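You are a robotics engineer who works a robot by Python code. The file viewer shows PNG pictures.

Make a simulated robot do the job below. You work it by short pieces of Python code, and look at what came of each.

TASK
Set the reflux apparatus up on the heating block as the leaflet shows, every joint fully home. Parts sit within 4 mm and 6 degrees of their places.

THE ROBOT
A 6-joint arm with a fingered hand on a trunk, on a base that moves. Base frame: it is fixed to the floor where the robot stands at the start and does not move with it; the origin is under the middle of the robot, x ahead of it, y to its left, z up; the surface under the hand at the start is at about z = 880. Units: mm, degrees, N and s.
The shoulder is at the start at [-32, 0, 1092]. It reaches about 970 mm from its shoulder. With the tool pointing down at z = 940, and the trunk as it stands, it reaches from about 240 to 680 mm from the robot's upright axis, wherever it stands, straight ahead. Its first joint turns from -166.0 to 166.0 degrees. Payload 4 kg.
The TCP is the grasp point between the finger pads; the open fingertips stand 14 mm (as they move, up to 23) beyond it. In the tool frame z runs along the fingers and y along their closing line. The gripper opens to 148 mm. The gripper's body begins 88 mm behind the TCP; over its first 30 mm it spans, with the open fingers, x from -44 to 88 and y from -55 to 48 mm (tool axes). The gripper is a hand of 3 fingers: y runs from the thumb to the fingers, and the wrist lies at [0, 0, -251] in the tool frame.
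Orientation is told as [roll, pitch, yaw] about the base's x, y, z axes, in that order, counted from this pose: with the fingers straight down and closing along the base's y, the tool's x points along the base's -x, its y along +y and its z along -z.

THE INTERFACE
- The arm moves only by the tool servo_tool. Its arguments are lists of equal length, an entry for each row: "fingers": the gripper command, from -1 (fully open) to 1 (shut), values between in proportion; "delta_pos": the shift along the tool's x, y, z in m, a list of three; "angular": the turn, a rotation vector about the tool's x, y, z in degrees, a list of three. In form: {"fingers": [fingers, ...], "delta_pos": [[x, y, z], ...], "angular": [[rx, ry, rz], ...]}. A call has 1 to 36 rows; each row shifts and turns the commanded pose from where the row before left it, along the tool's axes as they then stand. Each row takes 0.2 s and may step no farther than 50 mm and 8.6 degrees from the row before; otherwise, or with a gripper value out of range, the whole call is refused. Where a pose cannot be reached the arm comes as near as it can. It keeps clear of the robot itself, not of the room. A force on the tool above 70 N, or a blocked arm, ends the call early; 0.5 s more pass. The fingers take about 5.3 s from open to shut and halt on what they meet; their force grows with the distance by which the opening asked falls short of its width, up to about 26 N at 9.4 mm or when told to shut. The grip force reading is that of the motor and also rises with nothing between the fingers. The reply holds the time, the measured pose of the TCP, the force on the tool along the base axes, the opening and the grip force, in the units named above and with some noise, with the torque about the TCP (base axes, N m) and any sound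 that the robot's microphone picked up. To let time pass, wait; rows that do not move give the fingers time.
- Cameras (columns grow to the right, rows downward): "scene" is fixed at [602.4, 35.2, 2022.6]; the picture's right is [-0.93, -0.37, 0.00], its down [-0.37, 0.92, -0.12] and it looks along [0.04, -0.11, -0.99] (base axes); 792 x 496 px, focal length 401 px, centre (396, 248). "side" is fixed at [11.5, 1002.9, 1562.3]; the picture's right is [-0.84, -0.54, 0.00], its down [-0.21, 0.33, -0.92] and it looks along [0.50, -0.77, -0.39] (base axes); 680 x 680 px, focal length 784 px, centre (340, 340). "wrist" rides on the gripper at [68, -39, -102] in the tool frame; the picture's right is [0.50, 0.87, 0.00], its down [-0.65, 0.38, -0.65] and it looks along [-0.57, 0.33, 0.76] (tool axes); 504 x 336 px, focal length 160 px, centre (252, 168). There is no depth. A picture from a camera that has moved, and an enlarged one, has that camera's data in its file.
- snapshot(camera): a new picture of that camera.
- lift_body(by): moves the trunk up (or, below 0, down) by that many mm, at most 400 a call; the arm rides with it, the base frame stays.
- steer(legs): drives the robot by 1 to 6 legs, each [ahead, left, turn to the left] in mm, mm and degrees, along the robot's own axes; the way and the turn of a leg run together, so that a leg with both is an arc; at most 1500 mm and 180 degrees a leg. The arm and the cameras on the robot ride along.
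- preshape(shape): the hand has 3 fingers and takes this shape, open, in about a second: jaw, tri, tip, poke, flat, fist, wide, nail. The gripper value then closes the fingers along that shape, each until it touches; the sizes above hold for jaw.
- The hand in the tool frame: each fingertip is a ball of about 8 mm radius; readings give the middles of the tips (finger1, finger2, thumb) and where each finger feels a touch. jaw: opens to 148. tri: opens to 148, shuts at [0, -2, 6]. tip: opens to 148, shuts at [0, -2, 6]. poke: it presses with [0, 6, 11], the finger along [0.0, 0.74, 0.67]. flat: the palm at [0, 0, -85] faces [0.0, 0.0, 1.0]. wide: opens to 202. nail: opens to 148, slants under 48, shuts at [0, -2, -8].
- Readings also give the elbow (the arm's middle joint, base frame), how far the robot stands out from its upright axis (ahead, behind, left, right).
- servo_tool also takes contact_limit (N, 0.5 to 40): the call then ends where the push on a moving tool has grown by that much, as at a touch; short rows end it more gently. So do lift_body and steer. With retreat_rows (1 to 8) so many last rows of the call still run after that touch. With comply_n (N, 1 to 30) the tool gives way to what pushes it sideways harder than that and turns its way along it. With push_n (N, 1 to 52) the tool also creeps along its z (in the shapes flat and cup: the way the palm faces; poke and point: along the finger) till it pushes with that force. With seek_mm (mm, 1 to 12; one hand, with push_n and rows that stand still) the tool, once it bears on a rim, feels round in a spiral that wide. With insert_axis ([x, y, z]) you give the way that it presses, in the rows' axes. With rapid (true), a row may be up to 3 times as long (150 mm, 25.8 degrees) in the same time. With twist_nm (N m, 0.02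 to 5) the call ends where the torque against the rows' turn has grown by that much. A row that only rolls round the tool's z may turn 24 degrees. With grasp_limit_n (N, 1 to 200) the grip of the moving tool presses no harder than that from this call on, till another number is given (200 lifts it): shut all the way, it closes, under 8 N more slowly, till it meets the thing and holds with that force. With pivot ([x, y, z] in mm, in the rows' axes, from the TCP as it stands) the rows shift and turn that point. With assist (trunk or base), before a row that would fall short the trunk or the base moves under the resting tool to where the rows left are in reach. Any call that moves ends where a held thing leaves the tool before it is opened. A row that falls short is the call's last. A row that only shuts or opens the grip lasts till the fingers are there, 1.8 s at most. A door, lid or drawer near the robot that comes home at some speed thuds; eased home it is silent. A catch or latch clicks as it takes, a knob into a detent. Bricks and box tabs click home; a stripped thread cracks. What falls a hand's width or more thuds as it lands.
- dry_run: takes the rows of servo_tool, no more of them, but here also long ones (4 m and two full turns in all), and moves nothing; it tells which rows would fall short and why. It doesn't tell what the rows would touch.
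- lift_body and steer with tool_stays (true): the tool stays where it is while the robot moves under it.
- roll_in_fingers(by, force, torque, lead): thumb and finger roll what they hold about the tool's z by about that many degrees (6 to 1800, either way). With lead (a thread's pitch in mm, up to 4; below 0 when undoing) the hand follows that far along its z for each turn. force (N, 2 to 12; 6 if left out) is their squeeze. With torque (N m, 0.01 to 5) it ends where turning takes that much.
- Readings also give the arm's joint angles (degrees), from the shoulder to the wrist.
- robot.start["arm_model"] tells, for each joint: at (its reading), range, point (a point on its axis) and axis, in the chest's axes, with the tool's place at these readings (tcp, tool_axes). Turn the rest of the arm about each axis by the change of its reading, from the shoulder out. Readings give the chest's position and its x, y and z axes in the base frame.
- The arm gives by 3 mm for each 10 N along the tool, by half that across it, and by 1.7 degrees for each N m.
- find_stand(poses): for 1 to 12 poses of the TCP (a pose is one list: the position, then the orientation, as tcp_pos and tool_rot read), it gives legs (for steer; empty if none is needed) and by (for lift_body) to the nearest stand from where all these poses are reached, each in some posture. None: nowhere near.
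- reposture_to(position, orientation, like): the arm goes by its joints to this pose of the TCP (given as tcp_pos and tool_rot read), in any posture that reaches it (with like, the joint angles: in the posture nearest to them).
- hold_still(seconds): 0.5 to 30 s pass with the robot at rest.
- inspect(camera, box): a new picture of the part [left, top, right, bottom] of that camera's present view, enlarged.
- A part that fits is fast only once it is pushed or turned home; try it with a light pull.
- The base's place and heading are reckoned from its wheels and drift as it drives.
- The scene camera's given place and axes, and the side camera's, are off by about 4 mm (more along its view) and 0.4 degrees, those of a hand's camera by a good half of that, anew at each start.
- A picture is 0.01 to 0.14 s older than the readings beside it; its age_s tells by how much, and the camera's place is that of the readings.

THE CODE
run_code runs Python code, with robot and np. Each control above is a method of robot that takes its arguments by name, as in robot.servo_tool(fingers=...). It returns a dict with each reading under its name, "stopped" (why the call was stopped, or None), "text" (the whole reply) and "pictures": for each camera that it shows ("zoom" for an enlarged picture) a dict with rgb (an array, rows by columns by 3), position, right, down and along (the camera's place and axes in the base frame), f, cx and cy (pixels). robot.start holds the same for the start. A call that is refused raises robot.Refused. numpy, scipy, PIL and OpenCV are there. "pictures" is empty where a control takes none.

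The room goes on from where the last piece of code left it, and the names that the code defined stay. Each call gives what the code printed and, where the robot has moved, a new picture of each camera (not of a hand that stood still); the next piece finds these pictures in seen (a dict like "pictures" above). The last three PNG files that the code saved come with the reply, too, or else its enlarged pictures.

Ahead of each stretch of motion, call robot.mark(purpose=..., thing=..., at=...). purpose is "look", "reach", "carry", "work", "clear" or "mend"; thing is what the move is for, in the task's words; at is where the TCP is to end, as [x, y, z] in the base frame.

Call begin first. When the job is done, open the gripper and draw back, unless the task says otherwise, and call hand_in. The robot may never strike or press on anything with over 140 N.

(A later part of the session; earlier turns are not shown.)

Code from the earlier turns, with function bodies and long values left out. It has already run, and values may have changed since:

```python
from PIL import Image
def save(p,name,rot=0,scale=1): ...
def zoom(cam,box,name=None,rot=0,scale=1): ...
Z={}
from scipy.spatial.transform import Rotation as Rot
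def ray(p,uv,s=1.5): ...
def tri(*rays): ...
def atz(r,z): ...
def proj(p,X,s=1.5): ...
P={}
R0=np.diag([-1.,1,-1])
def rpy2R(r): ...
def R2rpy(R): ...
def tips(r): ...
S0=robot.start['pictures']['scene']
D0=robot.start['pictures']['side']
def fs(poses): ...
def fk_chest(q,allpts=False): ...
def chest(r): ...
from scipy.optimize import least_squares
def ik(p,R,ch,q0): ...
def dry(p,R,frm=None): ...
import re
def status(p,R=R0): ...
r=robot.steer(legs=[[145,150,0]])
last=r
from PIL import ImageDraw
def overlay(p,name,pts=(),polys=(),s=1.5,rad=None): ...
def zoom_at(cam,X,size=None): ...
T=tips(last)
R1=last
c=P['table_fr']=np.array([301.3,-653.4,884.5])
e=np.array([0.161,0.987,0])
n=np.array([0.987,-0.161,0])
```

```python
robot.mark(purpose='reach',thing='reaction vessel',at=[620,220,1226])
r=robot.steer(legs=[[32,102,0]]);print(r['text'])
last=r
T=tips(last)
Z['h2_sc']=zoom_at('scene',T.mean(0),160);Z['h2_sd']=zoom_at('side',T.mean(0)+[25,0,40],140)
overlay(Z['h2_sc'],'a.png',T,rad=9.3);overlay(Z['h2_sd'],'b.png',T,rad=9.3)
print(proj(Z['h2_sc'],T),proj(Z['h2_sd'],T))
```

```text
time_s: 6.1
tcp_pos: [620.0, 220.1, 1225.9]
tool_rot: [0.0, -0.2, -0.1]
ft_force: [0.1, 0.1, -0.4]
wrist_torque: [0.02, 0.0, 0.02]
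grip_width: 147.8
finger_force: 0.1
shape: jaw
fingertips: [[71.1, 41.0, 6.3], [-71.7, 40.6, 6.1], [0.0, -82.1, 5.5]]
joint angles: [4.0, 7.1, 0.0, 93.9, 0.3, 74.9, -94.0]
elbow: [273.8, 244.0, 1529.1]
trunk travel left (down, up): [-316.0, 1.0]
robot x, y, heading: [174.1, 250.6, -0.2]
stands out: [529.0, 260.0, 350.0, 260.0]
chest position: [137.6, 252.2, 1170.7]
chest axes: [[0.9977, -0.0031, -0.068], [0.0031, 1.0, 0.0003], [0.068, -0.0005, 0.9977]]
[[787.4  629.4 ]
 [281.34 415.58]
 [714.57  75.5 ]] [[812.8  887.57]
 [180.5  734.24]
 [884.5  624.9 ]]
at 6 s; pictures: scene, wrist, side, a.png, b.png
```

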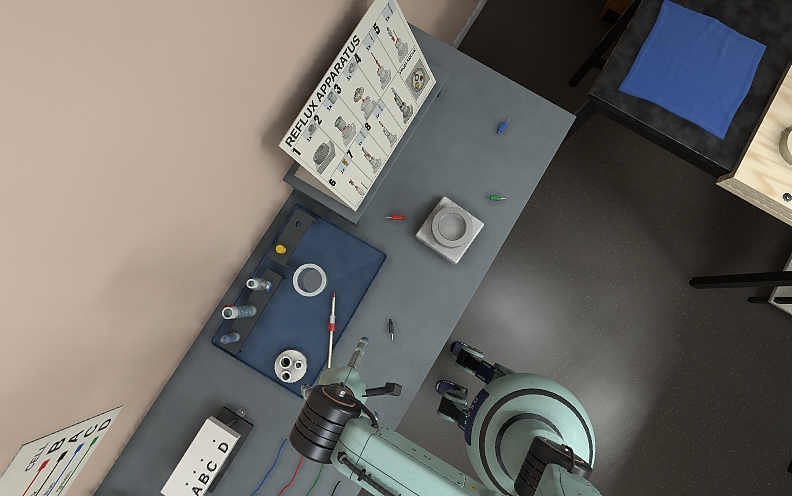

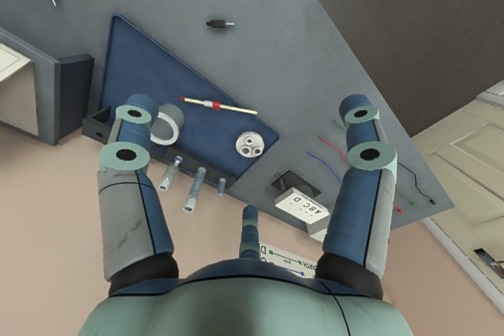

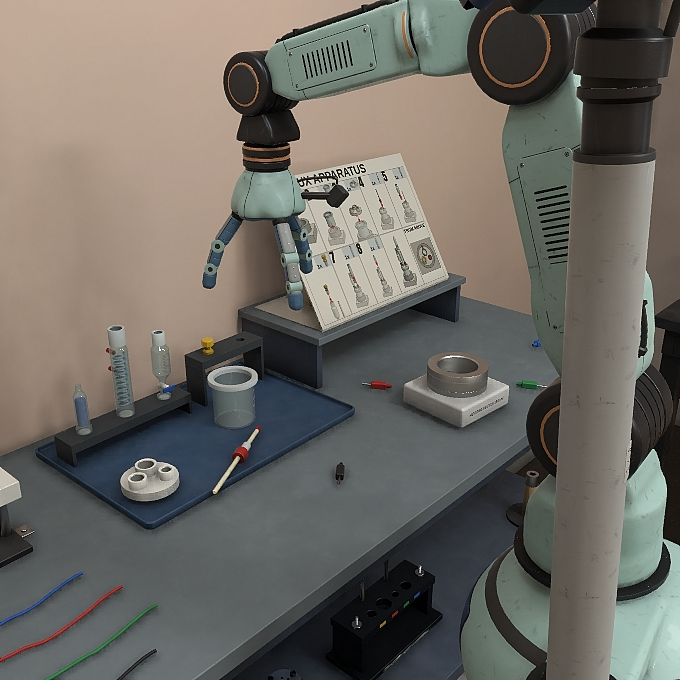

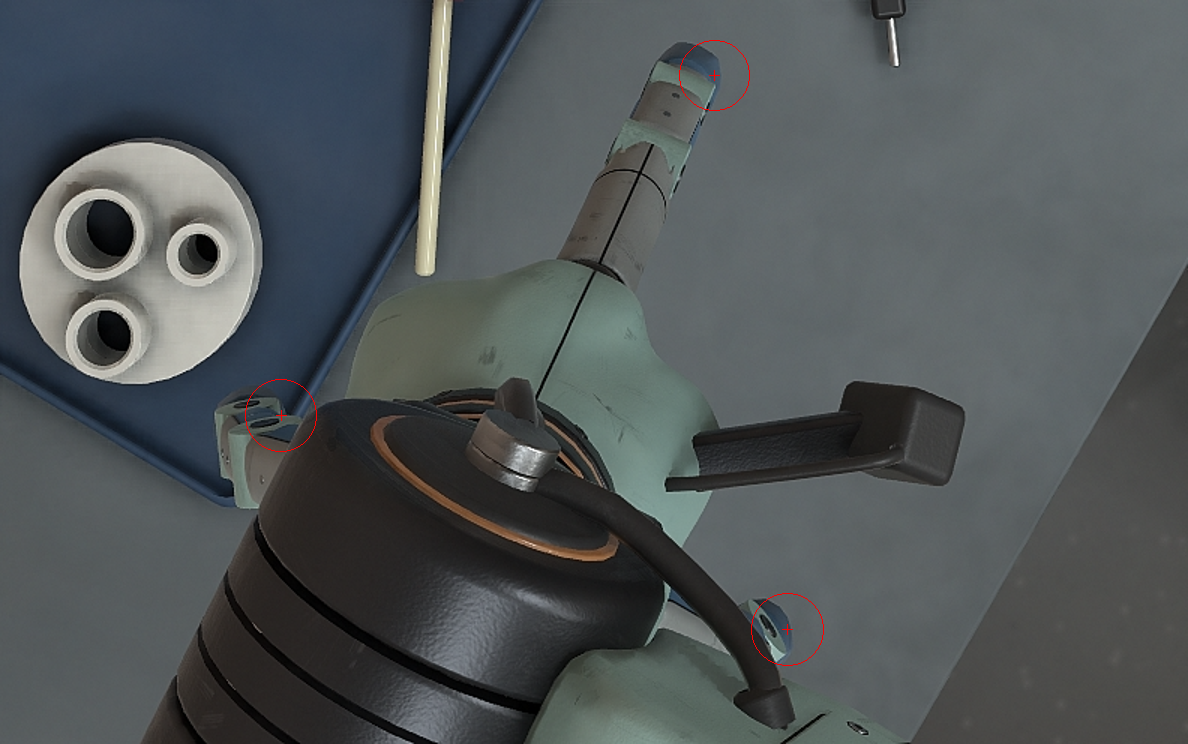

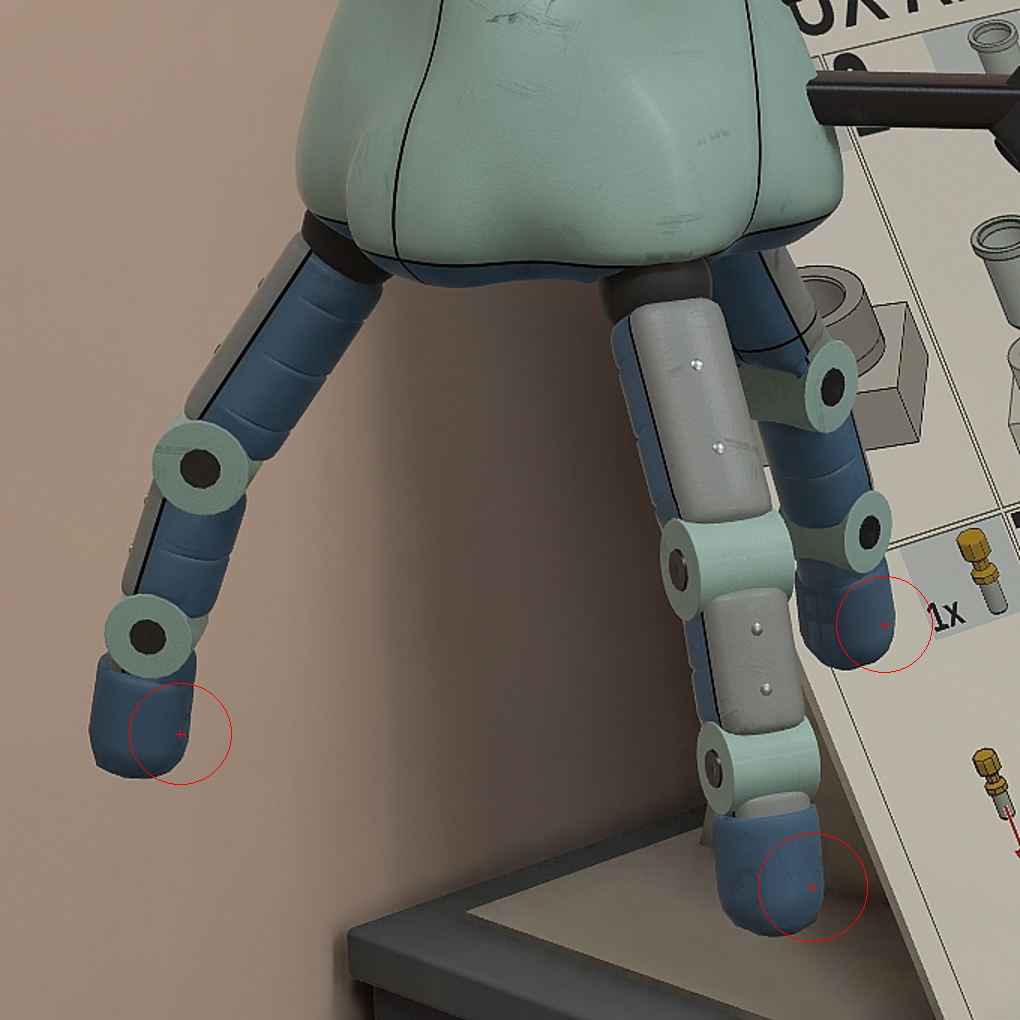

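```python
from scipy.ndimage import map_coordinates, gaussian_filter
OFF=np.array([7.1,3.2,0.])   # camera frame = robot frame + OFF
Z['w2']=seen['wrist'];R2=last
def circ(c,r,n=72,ax=None,a0=0,a1=360):
    t=np.radians(np.linspace(a0,a1,n))
    if ax is None: u,v=np.array([1.,0,0]),np.array([0,1.,0])
    else:
        ax=np.array(ax,float)/np.linalg.norm(ax);u=np.array([1.,0,0]) if abs(ax[0])<.9 else np.array([0,1.,0]);u=u-ax*(u@ax);u/=np.linalg.norm(u);v=np.cross(ax,u)
    return np.array(c)+r*(np.outer(np.cos(t),u)+np.outer(np.sin(t),v))
def edges(p,uv,nrm,w=3,thr=3):
    im=gaussian_filter(np.asarray(p['rgb']).astype(float),(0.7,0.7,0))
    s=np.arange(-w,w+.01,.25)
    pts=uv[:,None,:]+nrm[:,None,:]*s[None,:,None]
    prof=np.stack([map_coordinates(im[...,k],[pts[...,1]-.5,pts[...,0]-.5],order=3,mode='nearest') for k in range(3)],-1)
    g=np.linalg.norm(np.gradient(prof,.25,axis=1),axis=-1)
    k=g.argmax(1);gm=g.max(1)
    ok=(k>0)&(k<len(s)-1)&(gm>thr)&(uv[:,0]>3)&(uv[:,1]>3)&(uv[:,0]<im.shape[1]-3)&(uv[:,1]<im.shape[0]-3)
    return uv+nrm*s[k][:,None],ok
def curve_n(uv):
    t=np.gradient(uv,axis=0);t/=np.linalg.norm(t,axis=1)[:,None]+1e-9
    return np.stack([t[:,1],-t[:,0]],1)
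def fit_model(model,x0,ws=(4,2.5,1.5),thr=3,prior=None):
    # model(x) -> list of (picture, 3D polyline)
    x=np.array(x0,float)
    for w in ws:
        obs=[]
        for p,L in model(x):
            uv=proj(p,L,1);n=curve_n(uv);e,ok=edges(p,uv,n,w,thr);obs.append((e,n,ok))
        def f(x):
            o=np.concatenate([((proj(p,L,1)-e)*n).sum(1)[ok] for (p,L),(e,n,ok) in zip(model(x),obs)])
            return o if prior is None else np.r_[o,prior(x)]
        s=least_squares(f,x,loss='cauchy',f_scale=.5);x=s.x
    return x,float(np.median(abs(s.fun))),len(s.fun)
def fit_circle(pics,c,r,**k):
    return fit_model(lambda x:[(p,circ(x[:3],x[3])) for p in pics],np.r_[c,r],**k)
C={}
for k,pics,r in [('blk_top',['blk_sc','blk_sd'],54.3),('ves_top',['ves_sc','stp_sd'],43),('fun_top',['rack_sc','rack_sd'],11.2),('con_top',['rack_sc','rack_sd'],13.8),('lid_big',['lid_sc','lid_sd'],16.2),('lid_mid',['lid_sc','lid_sd'],13.7),('lid_sml',['lid_sc','lid_sd'],11.2),('lid_c',['lid_sc','lid_sd'],43)]:
    x,e,n=fit_circle([Z[a] for a in pics],P[k],r);C[k]=x;print(k,x,round(e,2),n)
def rad_at(p,uv,c): # radius of a point at height c[2]
    return np.linalg.norm(atz(ray(p,uv),c[2])[:2]-c[:2])
def z_on_cyl(p,uv,c,r,far=False):
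    o,d=ray(p,uv);a=d[:2]@d[:2];b=(o[:2]-c[:2])@d[:2];cc=(o[:2]-c[:2])@(o[:2]-c[:2])-r*r
    t=(-b+(1 if far else -1)*np.sqrt(max(b*b-a*cc,0)))/a;return o+d*t
def sil(p,uv,c):  # silhouette point -> (radius,z)
    X=z_on_cyl(p,uv,c,0);return round(np.linalg.norm(X[:2]-c[:2]),1),round(X[2],1)
b=C['blk_top'];p=Z['blk_sd']
print('blk chamfer',sil(p,(340,292),b),'bore',sil(p,(349,300),b),sil(p,(706,325),b),'floor',z_on_cyl(p,(500,357),b,36.3,True))
v=C['ves_top'];p=Z['stp_sd']
print('ves body',sil(p,(397,930),v),sil(p,(765,910),v),'bore',sil(p,(394,580),v),sil(p,(730,545),v),'flange bot',z_on_cyl(p,(550,687),v,43),'bottom',z_on_cyl(p,(560,1019),v,35.3))
print('marks',[z_on_cyl(p,u,v,35.3)-v[:3] for u in [(742,678),(745,748),(748,814)]])
l=C['lid_c'];p=Z['lid_sd']
print('lid bot',z_on_cyl(p,(460,683),l,43))
print('bores',sil(p,(381,362),C['lid_big']),sil(p,(319,482),C['lid_mid']),sil(p,(593,403),C['lid_sml']))
for k in ['lid_big','lid_mid','lid_sml']: d=C[k][:2]-l[:2];print(k,d,np.linalg.norm(d),np.degrees(np.arctan2(d[1],d[0])))
d=C['lid_mid'][:2]-C['lid_sml'][:2];print('lid yaw',np.degrees(np.arctan2(d[1],d[0]))-90)
p=Z['blk_sc']
for a,bb in [((560,71),(892,304)),((530,74),(296,396)),((895,333),(662,660))]:
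    d=atz(ray(p,a),919)-atz(ray(p,bb),919);print('blk edge',np.degrees(np.arctan2(d[1],d[0])))
```

```text
blk_top [ 530.21 -191.04  964.04   54.38] 0.31 116
ves_top [827.67  82.31 972.8   42.7 ] 0.27 111
fun_top [ 938.21  139.2  1050.87   10.81] 0.24 100
con_top [ 949.57  218.2  1082.18   13.35] 0.31 121
lid_big [810.35 310.27 922.9   16.05] 0.28 140
lid_mid [794.18 342.76 922.78  13.53] 0.25 119
lid_sml [774.63 303.66 922.93  11.02] 0.27 127
lid_c [796.26 317.79 908.69  42.88] 0.43 128
blk chamfer (np.float64(38.8), np.float64(964.0)) bore (np.float64(36.9), np.float64(962.3)) (np.float64(35.8), np.float64(962.2)) floor [ 549.6  -221.72  934.42]
ves body (np.float64(36.5), np.float64(893.1)) (np.float64(35.4), np.float64(891.6)) bore (np.float64(32.3), np.float64(969.0)) (np.float64(32.1), np.float64(971.8)) flange bot [802.11 116.9  964.99] bottom [808.91 112.22 889.52]
marks [array([-33.22, -11.93, -23.61]), array([-33.3 , -11.7 , -38.66]), array([-33.35, -11.58, -53.02])]
lid bot [769.91 351.77 895.21]
bores (np.float64(11.9), np.float64(922.6)) (np.float64(9.5), np.float64(922.1)) (np.float64(6.9), np.float64(922.4))
lid_big [14.09 -7.52] 15.966949265083235 -28.08776453305544
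lid_mid [-2.08 24.97] 25.054524260541996 94.77091758549011
lid_sml [-21.64 -14.13] 25.840006699928704 -146.8602654149266
lid yaw -26.572119693577832
blk edge -14.103060168868945
blk edge -104.08373038045195
blk edge -104.23866619067466
at 6 s; pictures: none, as the robot has not moved
```

```python
def crop(p,box,name,k=3,gain=None,s=1.5):
    im=Image.fromarray(np.asarray(p['rgb']).astype('uint8')).crop([int(x/s) for x in box])
    if gain:
        a=np.asarray(im).astype(float);a=(a-np.median(a,axis=(0,1)))*gain+128;im=Image.fromarray(np.clip(a,0,255).astype('uint8'))
    im.resize((im.width*k,im.height*k),Image.BICUBIC).save(name)
p=zoom('side',[318,195,382,259],'a.png',scale=1.5)
crop(Z['ves_sc'],[660,450,840,660],'b.png',6,2)
crop(Z['stp_sd'],[660,600,840,860],'c.png',5,2)
```

```text
at 6 s; pictures: a.png, b.png, c.png
```

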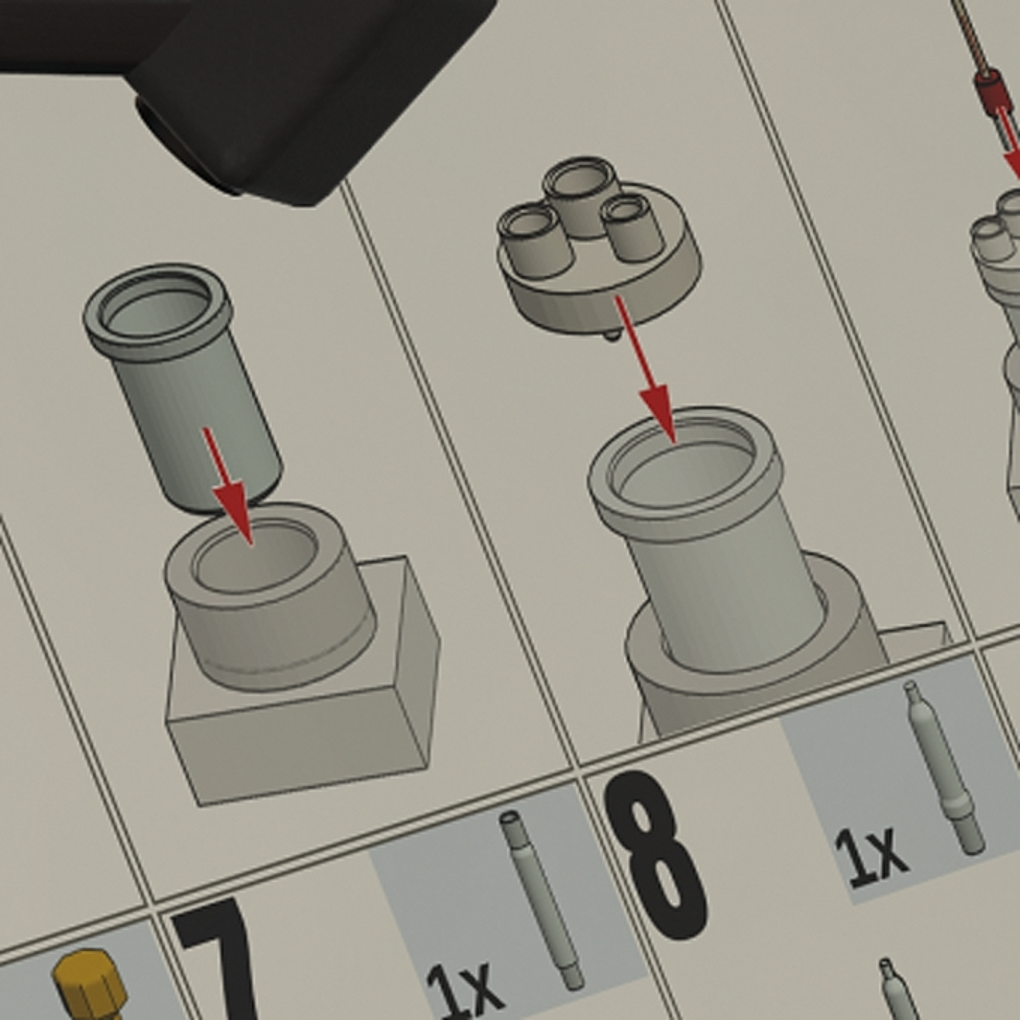

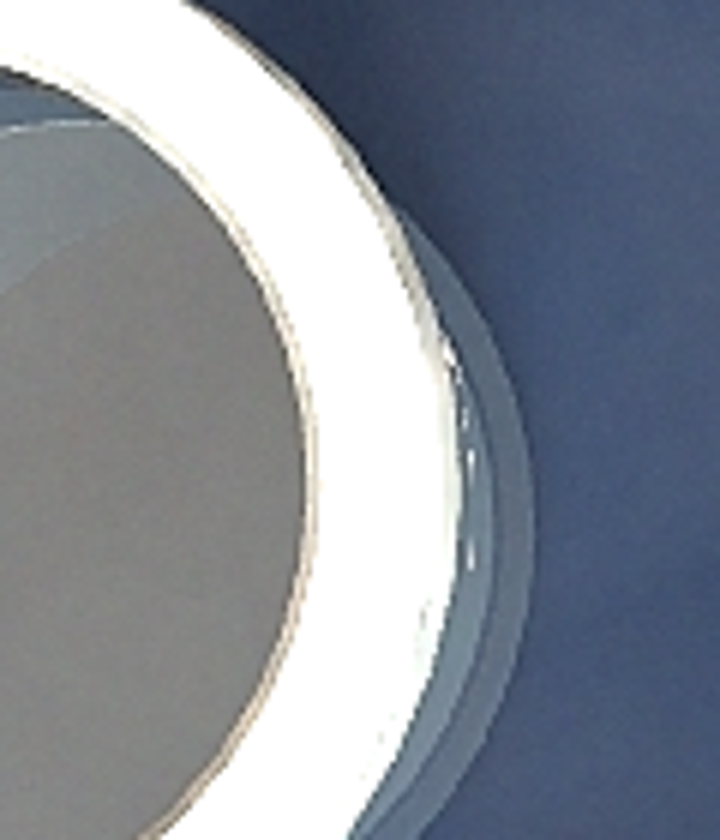

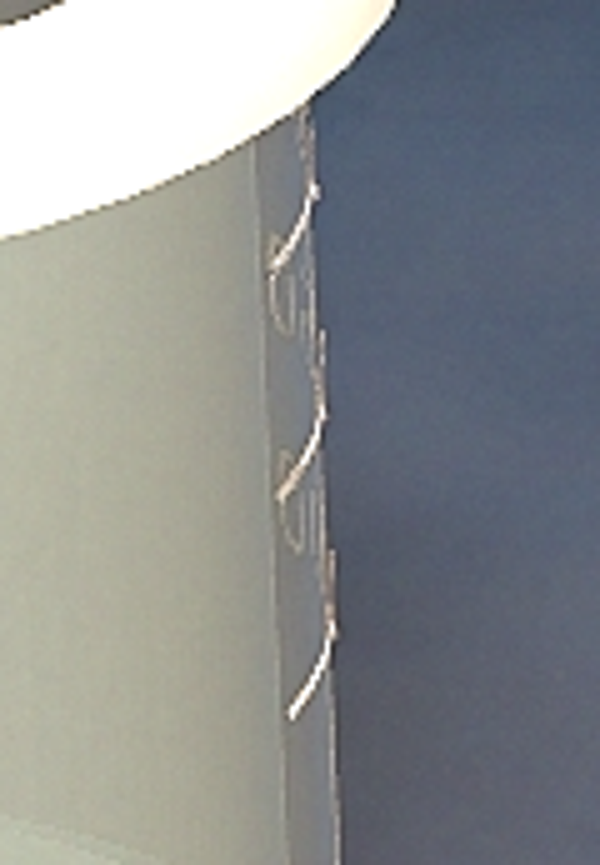

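```python
from scipy.spatial.transform import Slerp
from scipy.interpolate import PchipInterpolator
def gof(w): return float(np.clip(1-w/74.,-1,1))
G=-1.
def pose(r=None):
    r=r or last;return np.array(r['tcp_pos'],float),rpy2R(r['tool_rot'])
def plan(wps,v=40,w=7.5,frm=None,nmin=1):
    # wps: list of (pos,R); smooth path, eased at both ends
    p0,Ra=frm or pose()
    ps=np.array([p0]+[np.array(a,float) for a,b in wps]);Rs=[Ra]+[b for a,b in wps]
    c=[0.]
    for i in range(len(wps)):
        c.append(c[-1]+max(np.linalg.norm(ps[i+1]-ps[i])/v,np.degrees(Rot.from_matrix(Rs[i].T@Rs[i+1]).magnitude())/w,1e-3))
    c=np.array(c);f=PchipInterpolator(c,ps);sl=Slerp(c,Rot.from_matrix(np.array(Rs)))
    n=max(nmin,int(np.ceil(c[-1]+(1.5 if c[-1]>1.5 else 0))))
    while True:
        wt=np.ones(n)
        if n>=4: wt[0]=wt[-1]=.4;wt[1]=wt[-2]=.85
        s=np.cumsum(wt)/wt.sum()*c[-1];s[-1]=c[-1]
        out=[(f(t),sl(t).as_matrix()) for t in s]
        d,a=rows(out,(p0,Ra))
        if max(np.linalg.norm(d,axis=1))<.0495 and max(np.linalg.norm(a,axis=1))<8.5: return out
        n+=1
def rows(path,frm=None):
    p,R=frm or pose();d=[];a=[]
    for p1,R1 in path:
        d.append((R.T@(p1-p)/1000).tolist());a.append(Rot.from_matrix(R.T@R1).as_rotvec(degrees=True).tolist());p,R=p1,R1
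    return d,a
SKIP=('shape','elbow','trunk travel','robot x','stands out','chest')
def show(r): print(' | '.join(l for l in r['text'].split('\n') if not l.startswith(SKIP)))
def go(wps,g=None,v=40,w=7.5,check=True,nmin=1,still=0,**kw):
    global last,G
    path=plan(wps,v,w,nmin=nmin);d,a=rows(path)
    d+=[[0,0,0]]*still;a+=[[0,0,0]]*still
    if g is None: g=G
    fg=[g(i,len(d)) for i in range(len(d))] if callable(g) else [g]*len(d)
    assert len(d)<=36,len(d)
    if check:
        t=robot.dry_run(fingers=fg,delta_pos=d,angular=a)['text']
        if 'every row' not in t: raise RuntimeError(t)
    last=robot.servo_tool(fingers=fg,delta_pos=d,angular=a,**kw);G=fg[-1];show(last);return last
def grip(g,n=1,**kw):
    global last,G
    last=robot.servo_tool(fingers=[g]*n,delta_pos=[[0,0,0]]*n,angular=[[0,0,0]]*n,**kw);G=g;show(last);return last
def look(X,sz=114,sc=132,polys=(),pts=None,rad=8.5):
    a=zoom_at('side',X,sz);b=zoom_at('scene',X,sc)
    T=tips(last)+OFF if pts is None else pts
    overlay(a,'a.png',T,polys,rad=rad);overlay(b,'b.png',T,polys,rad=rad)
    return a,b
V=C['ves_top'][:3]-OFF
robot.mark(purpose='reach',thing='reaction vessel',at=[V[0],V[1],974])
Rv=rpy2R([0,0,20])
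go([([V[0]-25,V[1]+15,1060],rpy2R([0,0,17])),([V[0],V[1],1002],Rv)],g=gof(112))
Z['h3_sd'],Z['h3_sc']=look(V+OFF+[0,0,25],130);Z['w3']=last['pictures']['wrist'];R3=last
overlay(Z['w3'],'c.png',tips(last),[circ(V,42.7)],s=2.5,rad=8.5)
```

```text
time_s: 8.4 | tcp_pos: [822.0, 79.7, 1001.6] | tool_rot: [0.3, -0.1, 20.0] | ft_force: [0.6, -0.3, -0.1] | wrist_torque: [-0.01, 0.03, -0.01] | grip_width: 109.9 | finger_force: 0.0 | fingertips: [[55.2, 31.1, 6.3], [-54.7, 31.8, 5.3], [-0.5, -63.9, 5.8]] | joint angles: [14.8, 54.3, 0.0, 51.7, 1.3, 70.3, -125.4] | joints allow a turn about the tool's z of: [290.0, -40.0]
Traceback (most recent call last):
  File "code18", line 55, in <module>
    Z['h3_sd'],Z['h3_sc']=look(V+OFF+[0,0,25],130);Z['w3']=last['pictures']['wrist'];R3=last
                                                           ~~~~~~~~~~~~~~~~^^^^^^^^^
KeyError: 'wrist'
at 8 s; pictures: scene, wrist, side, a.png, b.png
```

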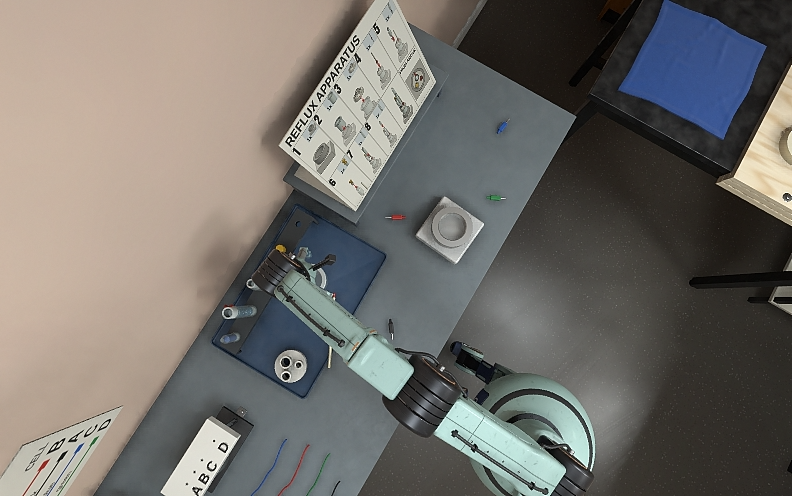

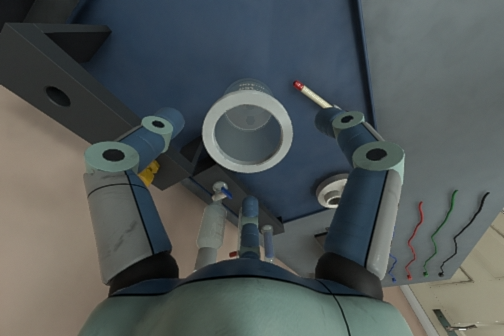

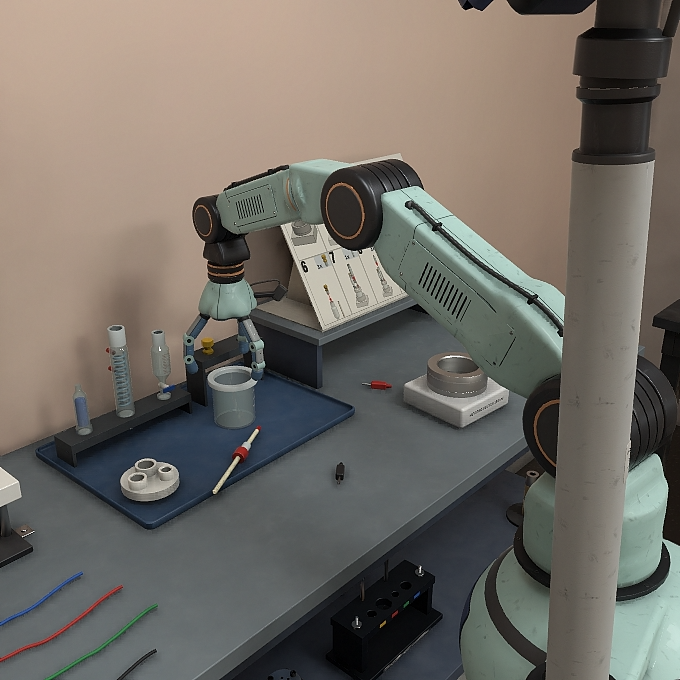

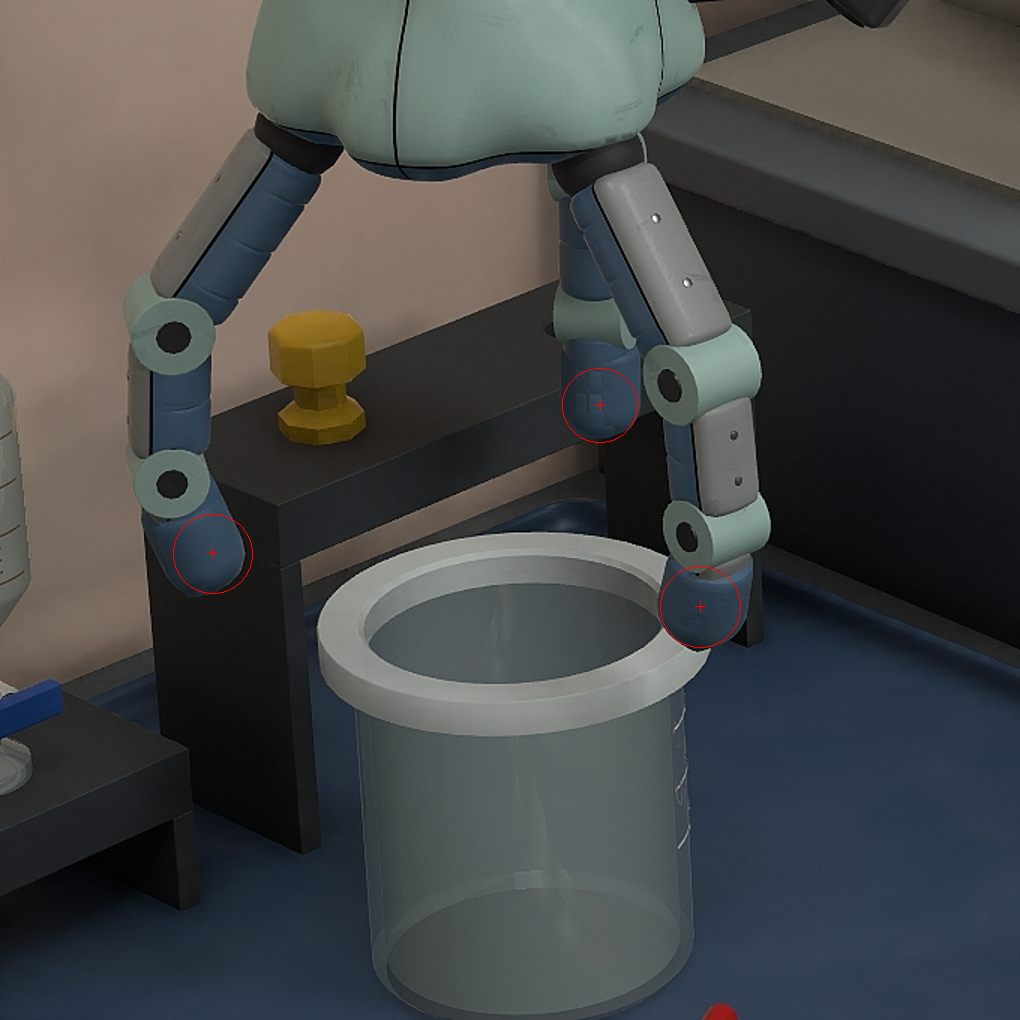

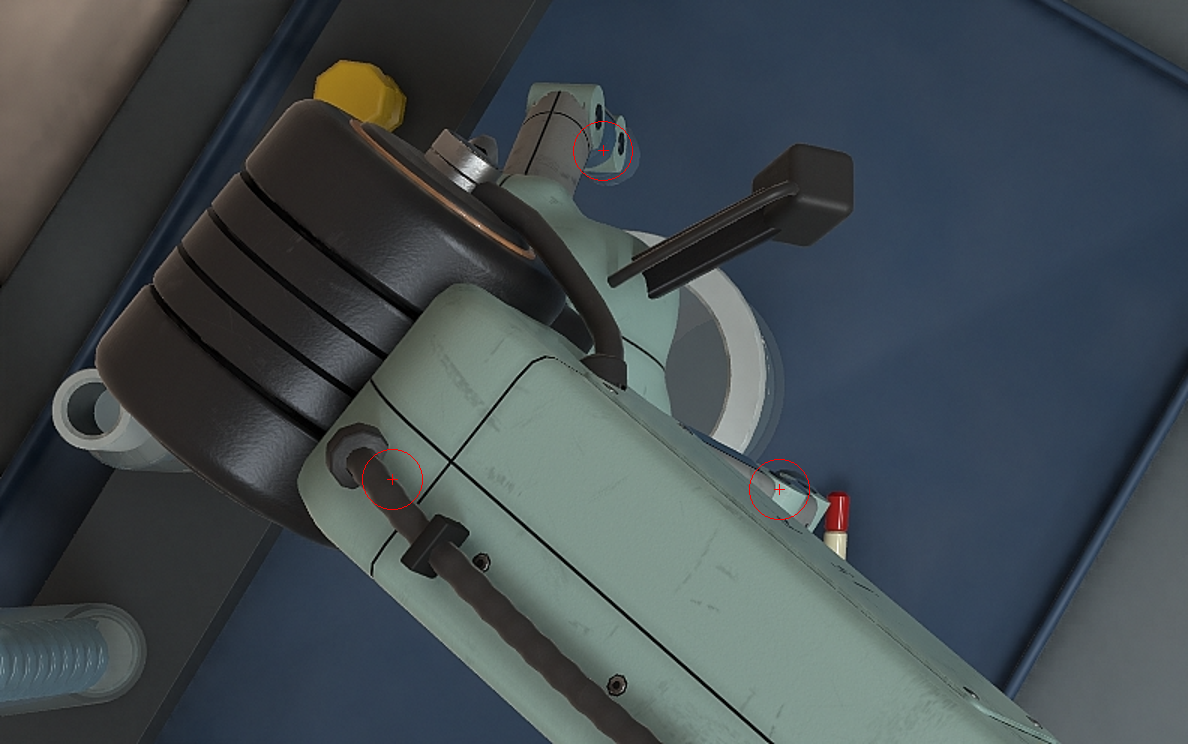

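```python
def wz(box=(168,60,336,172)): return zoom('wrist',list(box))
Z['w3']=seen['wrist'];R3=last
p=Z['w3z']=wz((140,55,364,204))
print({k:v for k,v in p.items() if k!='rgb'})
x,e,n=fit_circle([p],V,42.7,ws=(10,6,3,2),prior=lambda x:[(x[3]-42.8)*100]);print(x,e,n,V)
overlay(p,'c.png',tips(last),[circ(V,42.7)],s=1.5,rad=8.5)
pp,RR=pose();print(RR.T@(p['position']-pp),RR.T@p['along'],RR.T@p['right'])
```

```text
{'position': array([ 768.9,   18. , 1104. ]), 'right': array([-0.77,  0.64,  0.  ]), 'down': array([0.49, 0.58, 0.66]), 'along': array([ 0.42,  0.5 , -0.75]), 'f': 360.7, 'cx': 252.0, 'cy': 254.6, 'age_s': 0.038}
[823.73  77.82 969.9   42.8 ] 0.23036881663769737 70 [820.57  79.11 972.8 ]
[  70.82  -39.28 -102.73] [-0.57  0.33  0.76] [ 0.5   0.87 -0.  ]
at 8 s; pictures: c.png
```

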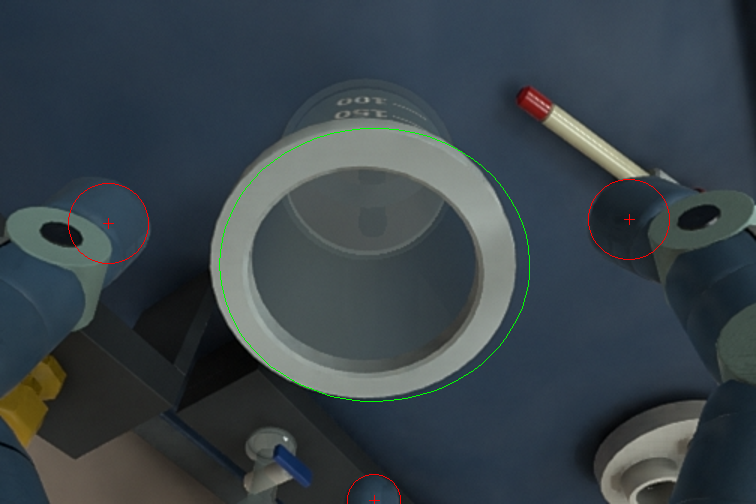

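```python
for i in range(6):
    s=robot.snapshot(camera='wrist');print([k for k in s.keys()] if i==0 else '',s['text'][:150].replace('\n',' | '),list(s['pictures'].values())[0]['position'])
for k,r in [('w0',robot.start),('w1',R1),('w2',R2),('w3',R3)]:
    pp,RR=pose(r);print(k,RR.T@(Z[k]['position']-pp),Z[k]['position'])
    cp,cR=chest(r);a,B=fk_chest(r['joint angles']);print('   fk-tcp',cp+cR@a-pp,R2rpy(cR@B)-r['tool_rot'],cp)
print(repr(Z['w3']['along']),Z['w3']['along'].tolist())
```

```text
['stopped', 'text', 'taken', 'pictures'] taken [ 768.9   18.  1104. ]
 taken [ 768.9   18.  1104. ]
 taken [ 768.9   18.  1104. ]
 taken [ 768.9   18.  1104. ]
 taken [ 768.9   18.  1104. ]
 taken [ 768.9   18.  1104. ]
w0 [  71.75  -39.78 -102.37] [ 375.9  -69.  1257.3]
   fk-tcp [-0.93 -0.29  0.36] [ 0.05 -0.14 -0.11] [ -61.3   -0.1 1098. ]
w1 [  69.45  -40.9  -101.14] [ 518.4   77.2 1326.3]
   fk-tcp [-0.66 -1.83  0.97] [ 0.02  0.09 -0.15] [ 105.8  146.9 1171.5]
w2 [  68.37  -39.72 -102.34] [ 551.2  180.5 1328. ]
   fk-tcp [-0.18  0.61  0.26] [ 0.02 -0.01 -0.15] [ 137.6  252.2 1170.7]
w3 [  70.82  -39.28 -102.73] [ 768.9   18.  1104. ]
   fk-tcp [-0.73  0.97  0.91] [-0.07  0.03  0.01] [ 137.9  252.6 1170.7]
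array([ 0.42,  0.5 , -0.75]) [0.4195, 0.5048, -0.7545]
at 8 s; pictures: none, as the robot has not moved
```

```python
def wpic(): return list(robot.snapshot(camera='wrist')['pictures'].values())[0]
LOG=[]
for i in range(4):
    r=robot.hold_still(seconds=0.5);p=wpic();LOG.append((r,p))
    cp,cR=chest(r);a,B=fk_chest(r['joint angles'])
    print(r['tcp_pos'],r['tool_rot'],cp+cR@a,p['position'],p['along'].tolist(),r['fingertips'],r['ft_force'])
last=r
```

```text
[821.9, 79.8, 1002.0] [0.2, -0.2, 20.0] [ 821.17   80.66 1002.51] [ 769.7   18.1 1104.5] [0.4216, 0.503, -0.7545] [[55.2, 31.1, 6.3], [-54.7, 31.8, 5.3], [-0.5, -63.9, 5.8]] [-0.1, 0.2, -0.2]
[821.8, 79.9, 1002.1] [0.2, -0.2, 20.0] [ 821.17   80.66 1002.51] [ 769.6   18.1 1104.6] [0.4216, 0.503, -0.7545] [[55.2, 31.1, 6.3], [-54.7, 31.8, 5.3], [-0.5, -63.9, 5.8]] [0.9, -0.1, 0.4]
[821.8, 79.9, 1002.1] [0.2, -0.2, 20.0] [ 821.17   80.66 1002.51] [ 769.6   18.1 1104.6] [0.4216, 0.5031, -0.7545] [[55.2, 31.1, 6.3], [-54.7, 31.8, 5.3], [-0.5, -63.9, 5.8]] [0.1, 0.4, -0.5]
[821.8, 79.9, 1002.1] [0.2, -0.2, 20.0] [ 821.17   80.66 1002.51] [ 769.6   18.1 1104.6] [0.4216, 0.5031, -0.7545] [[55.2, 31.1, 6.3], [-54.7, 31.8, 5.3], [-0.5, -63.9, 5.8]] [-0.8, 0.2, 0.1]
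at 10 s; pictures: scene, wrist, side
```

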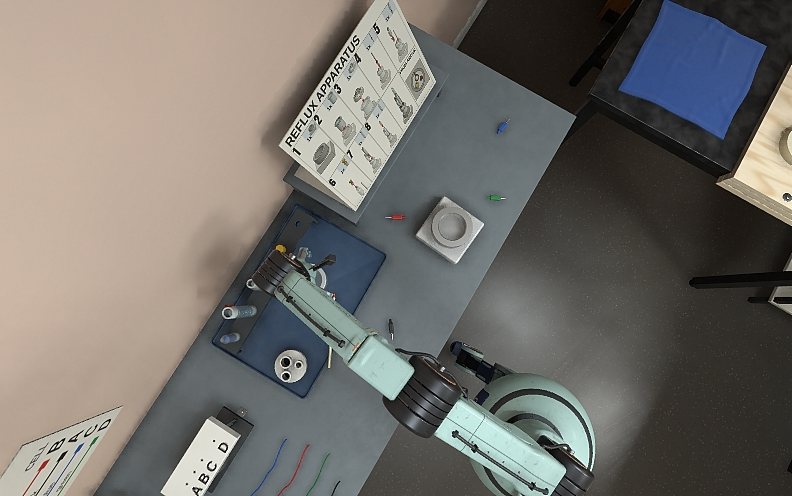

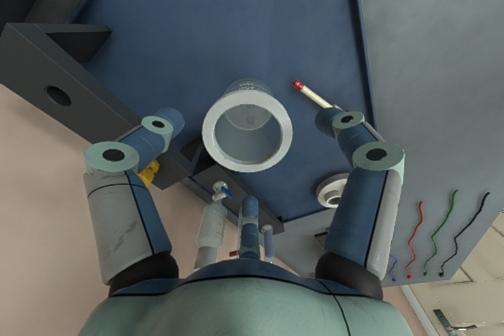

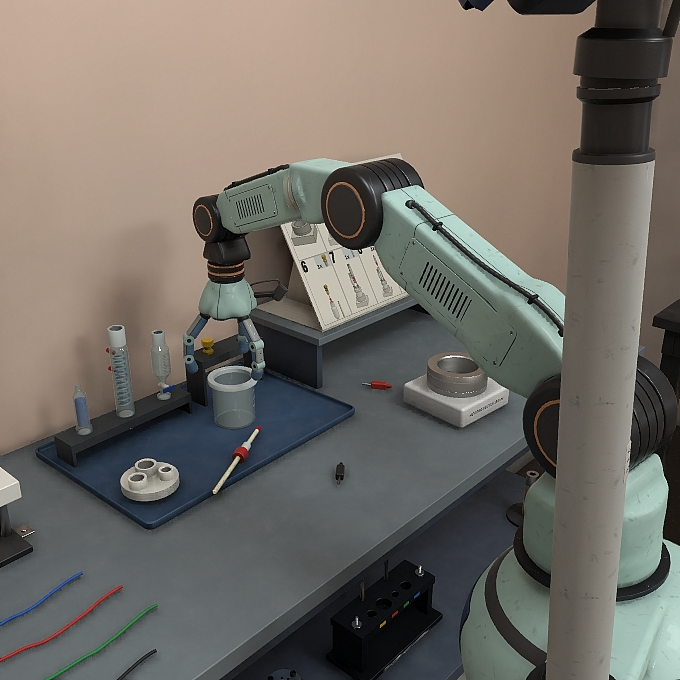

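```python
go([([821.5,78.8,973.5],Rv)],v=15,g=gof(102))
grip(1,2,grasp_limit_n=18)
Z['h4_sd'],Z['h4_sc']=look(V+OFF+[0,0,0],130);R4=last
p=Z['w4z']=wz((112,60,392,247))
x,e,n=fit_circle([p],V,42.7,ws=(10,6,3,2),prior=lambda x:[(x[3]-42.8)*100]);print(x,e,n,V)
overlay(p,'c.png',tips(last),[circ(x[:3],42.7)],s=2,rad=8.5)
```

```text
time_s: 11.7 | tcp_pos: [820.2, 78.9, 975.3] | tool_rot: [-0.2, 0.3, 20.0] | ft_force: [0.0, -0.6, 0.5] | wrist_torque: [-0.03, 0.01, -0.04] | grip_width: 100.0 | finger_force: 0.1 | fingertips: [[50.4, 27.7, 6.0], [-50.2, 30.3, 5.7], [0.7, -57.4, 6.1]] | joint angles: [14.6, 55.8, 0.0, 53.4, 0.6, 67.1, -125.0] | joints allow a turn about the tool's z of: [290.0, -40.0]
time_s: 13.5 | tcp_pos: [820.3, 78.8, 974.9] | tool_rot: [-0.2, 0.3, 20.0] | ft_force: [0.3, 0.4, 0.0] | mean force: [0.04, 0.09, -0.01] | wrist_torque: [0.0, 0.01, 0.02] | grip_width: 80.8 | finger_force: 18.0 | fingertips: [[39.4, 21.9, 5.1], [-40.4, 22.5, 6.3], [-0.4, -52.3, 5.3]] | touch: [[35.1, 19.5, 5.3], [-35.5, 20.6, 5.6], [1.2, -47.4, 5.8]] | joint angles: [14.6, 55.8, 0.0, 53.4, 0.6, 67.0, -124.9] | joints allow a turn about the tool's z of: [290.0, -40.0]
[824.75  75.25 969.74  42.8 ] 0.20184414313533827 64 [820.57  79.11 972.8 ]
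at 14 s; pictures: scene, wrist, side, a.png, b.png, c.png
```

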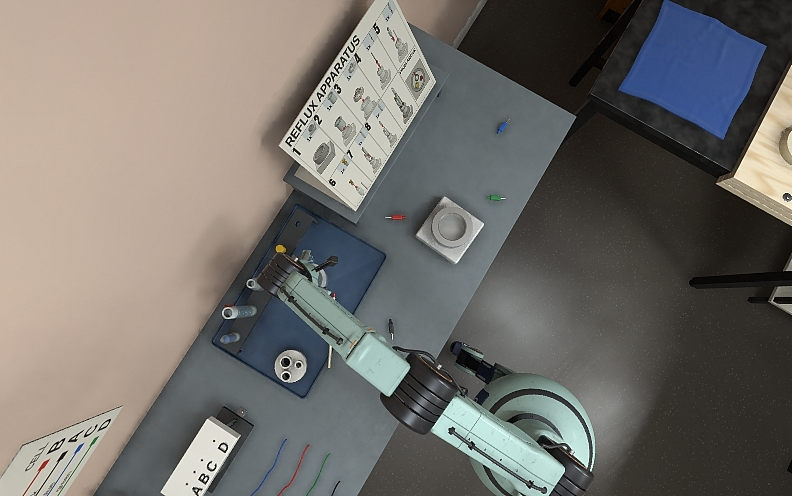

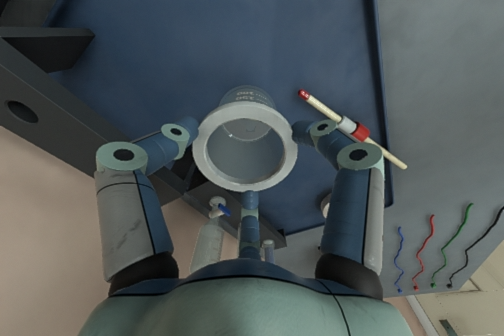

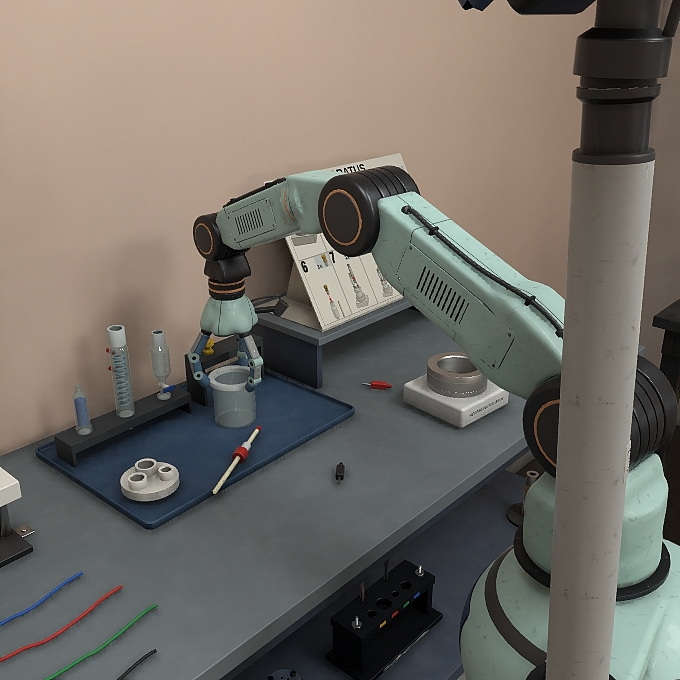

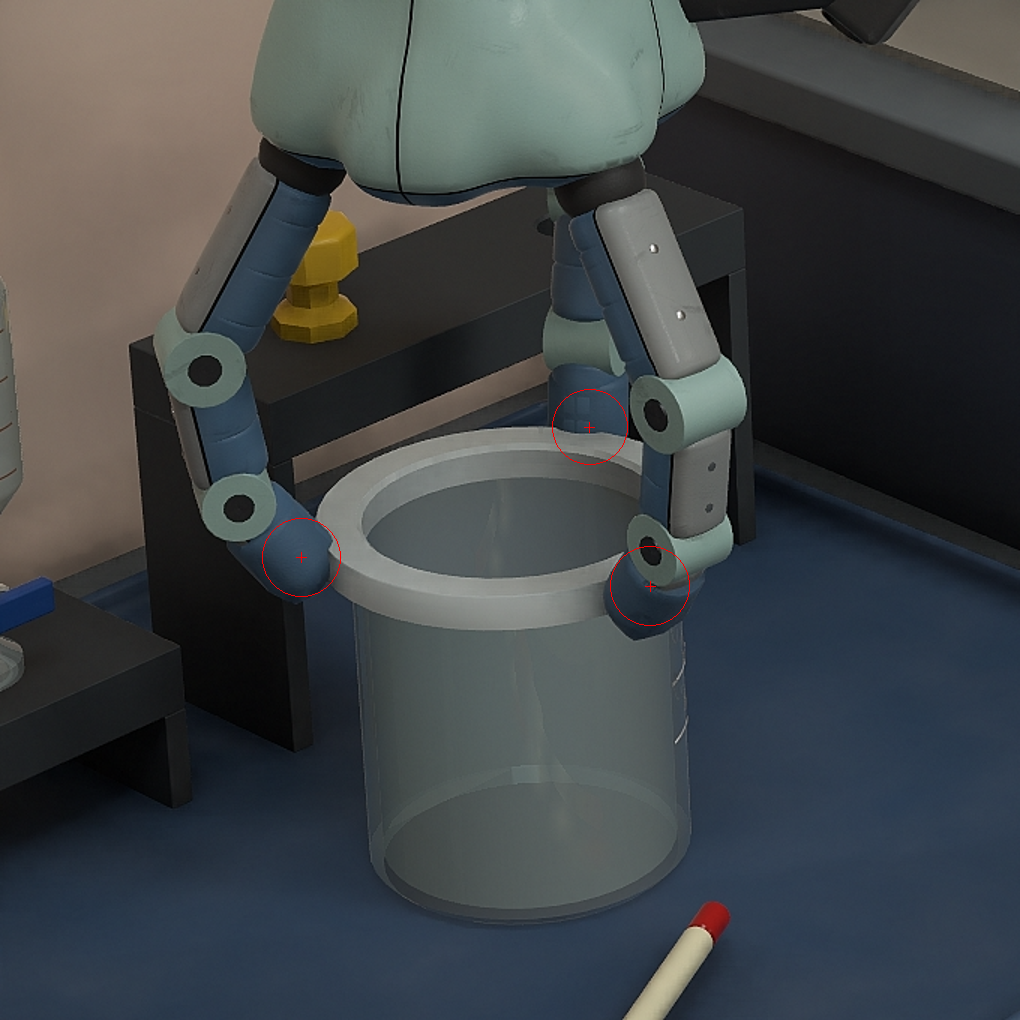

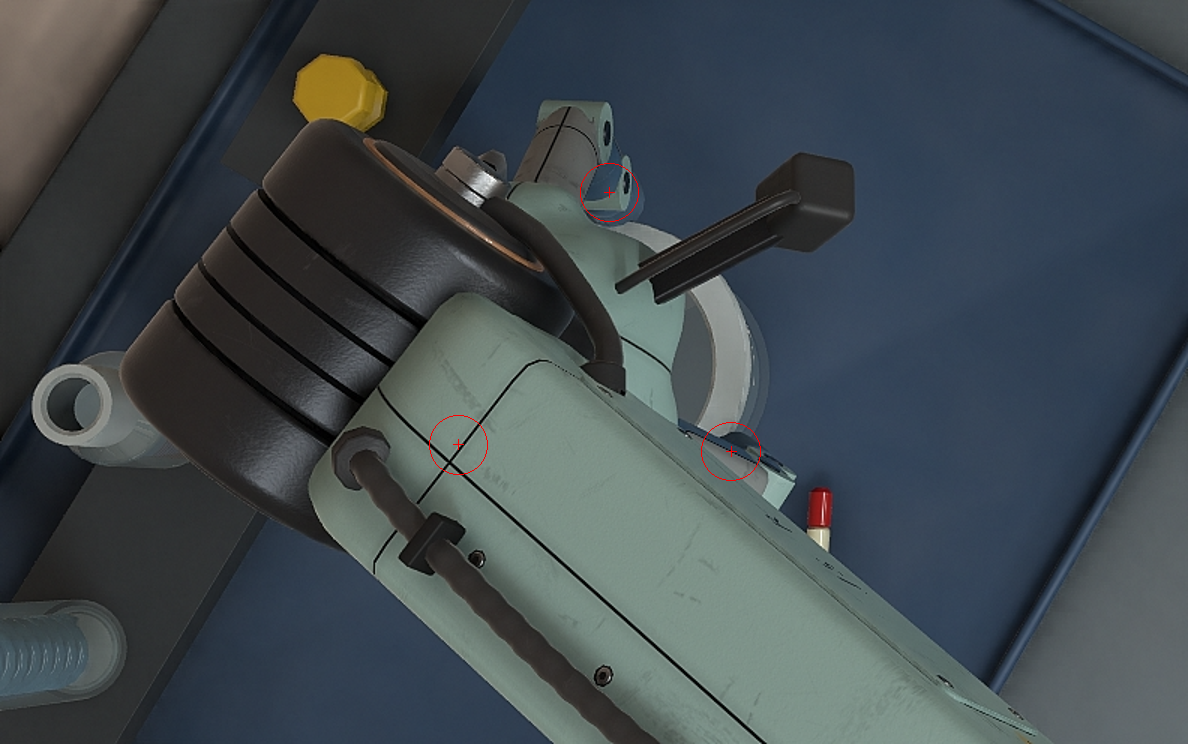

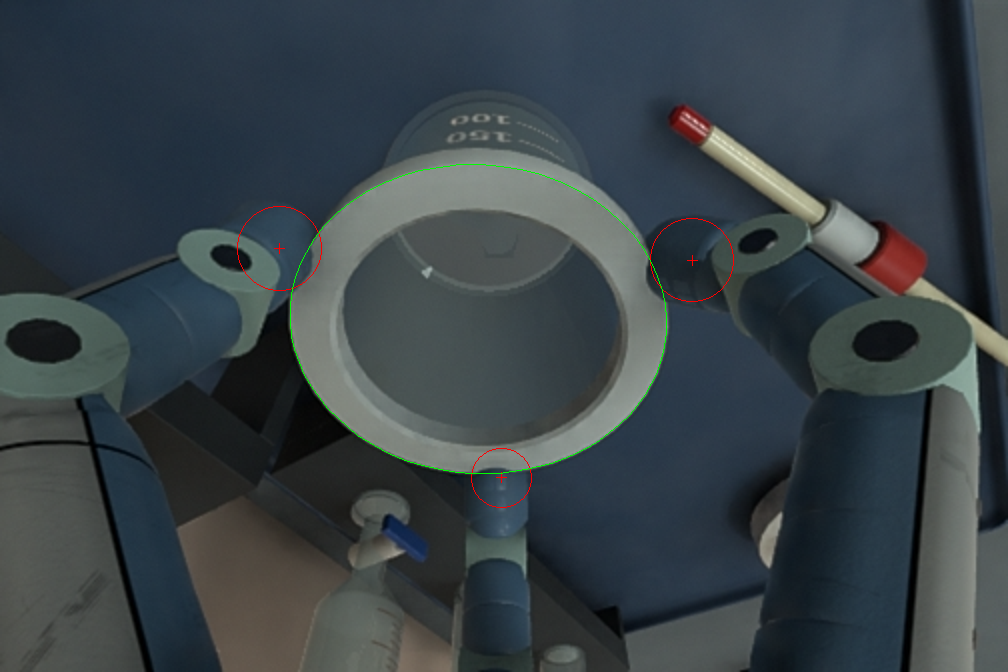

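```python
def circum(T):
    T=np.array(T,float);a,b=T[0]-T[2],T[1]-T[2];n=np.cross(a,b)
    c=T[2]+np.cross((a@a)*b-(b@b)*a,n)/(2*n@n);return c,np.linalg.norm(T[0]-c)
B=C['blk_top'][:3]-OFF
Rb=rpy2R([0,0,-35])
h=circum(last['fingertips'])[0];print(h)
tg=B-Rb@np.r_[h[:2],0];tg[2]=964+87+9
robot.mark(purpose='carry',thing='reaction vessel',at=[tg[0],tg[1],1021])
go([([815,76,1020],Rv),([740,25,1080],rpy2R([0,0,6])),([tg[0]+25,tg[1]+25,1085],rpy2R([0,0,-31])),(tg,Rb)],v=35)
pp,RR=pose();h=circum(last['fingertips'])[0];vc=pp+RR@np.r_[h[:2],2];print(vc,B)
Z['h5_sd'],Z['h5_sc']=look(B+OFF+[0,0,45],130,polys=[circ(vc+OFF,42.7),circ(vc+OFF-[0,0,84],35.5)]);R5=last
p=Z['w5z']=wz((112,40,392,227))
overlay(p,'c.png',tips(last),[circ(B,54.4),circ(vc,42.7)],s=2,rad=8.5)
```

```text
[-0.7  -4.36  5.56]
time_s: 14.9 | tcp_pos: [768.4, 43.4, 1069.2] | tool_rot: [-0.2, -0.4, 10.0] | ft_force: [-0.2, -0.5, 0.2] | wrist_torque: [0.0, 0.03, -0.01] | grip_width: 29.3 | finger_force: 0.0 | fingertips: [[16.7, 10.2, 4.8], [-16.9, 9.8, 5.9], [-0.1, -25.6, 5.7]] | joint angles: [19.4, 42.1, 0.0, 64.1, 1.4, 69.7, -119.9] | joints allow a turn about the tool's z of: [290.0, -50.0] | stopped in row 5: the held thing left the tool; the commanded pose is now the measured one
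[ 769.01   39.61 1067.21] [ 523.11 -194.24  964.04]
at 16 s; pictures: scene, wrist, side, a.png, b.png, c.png
```

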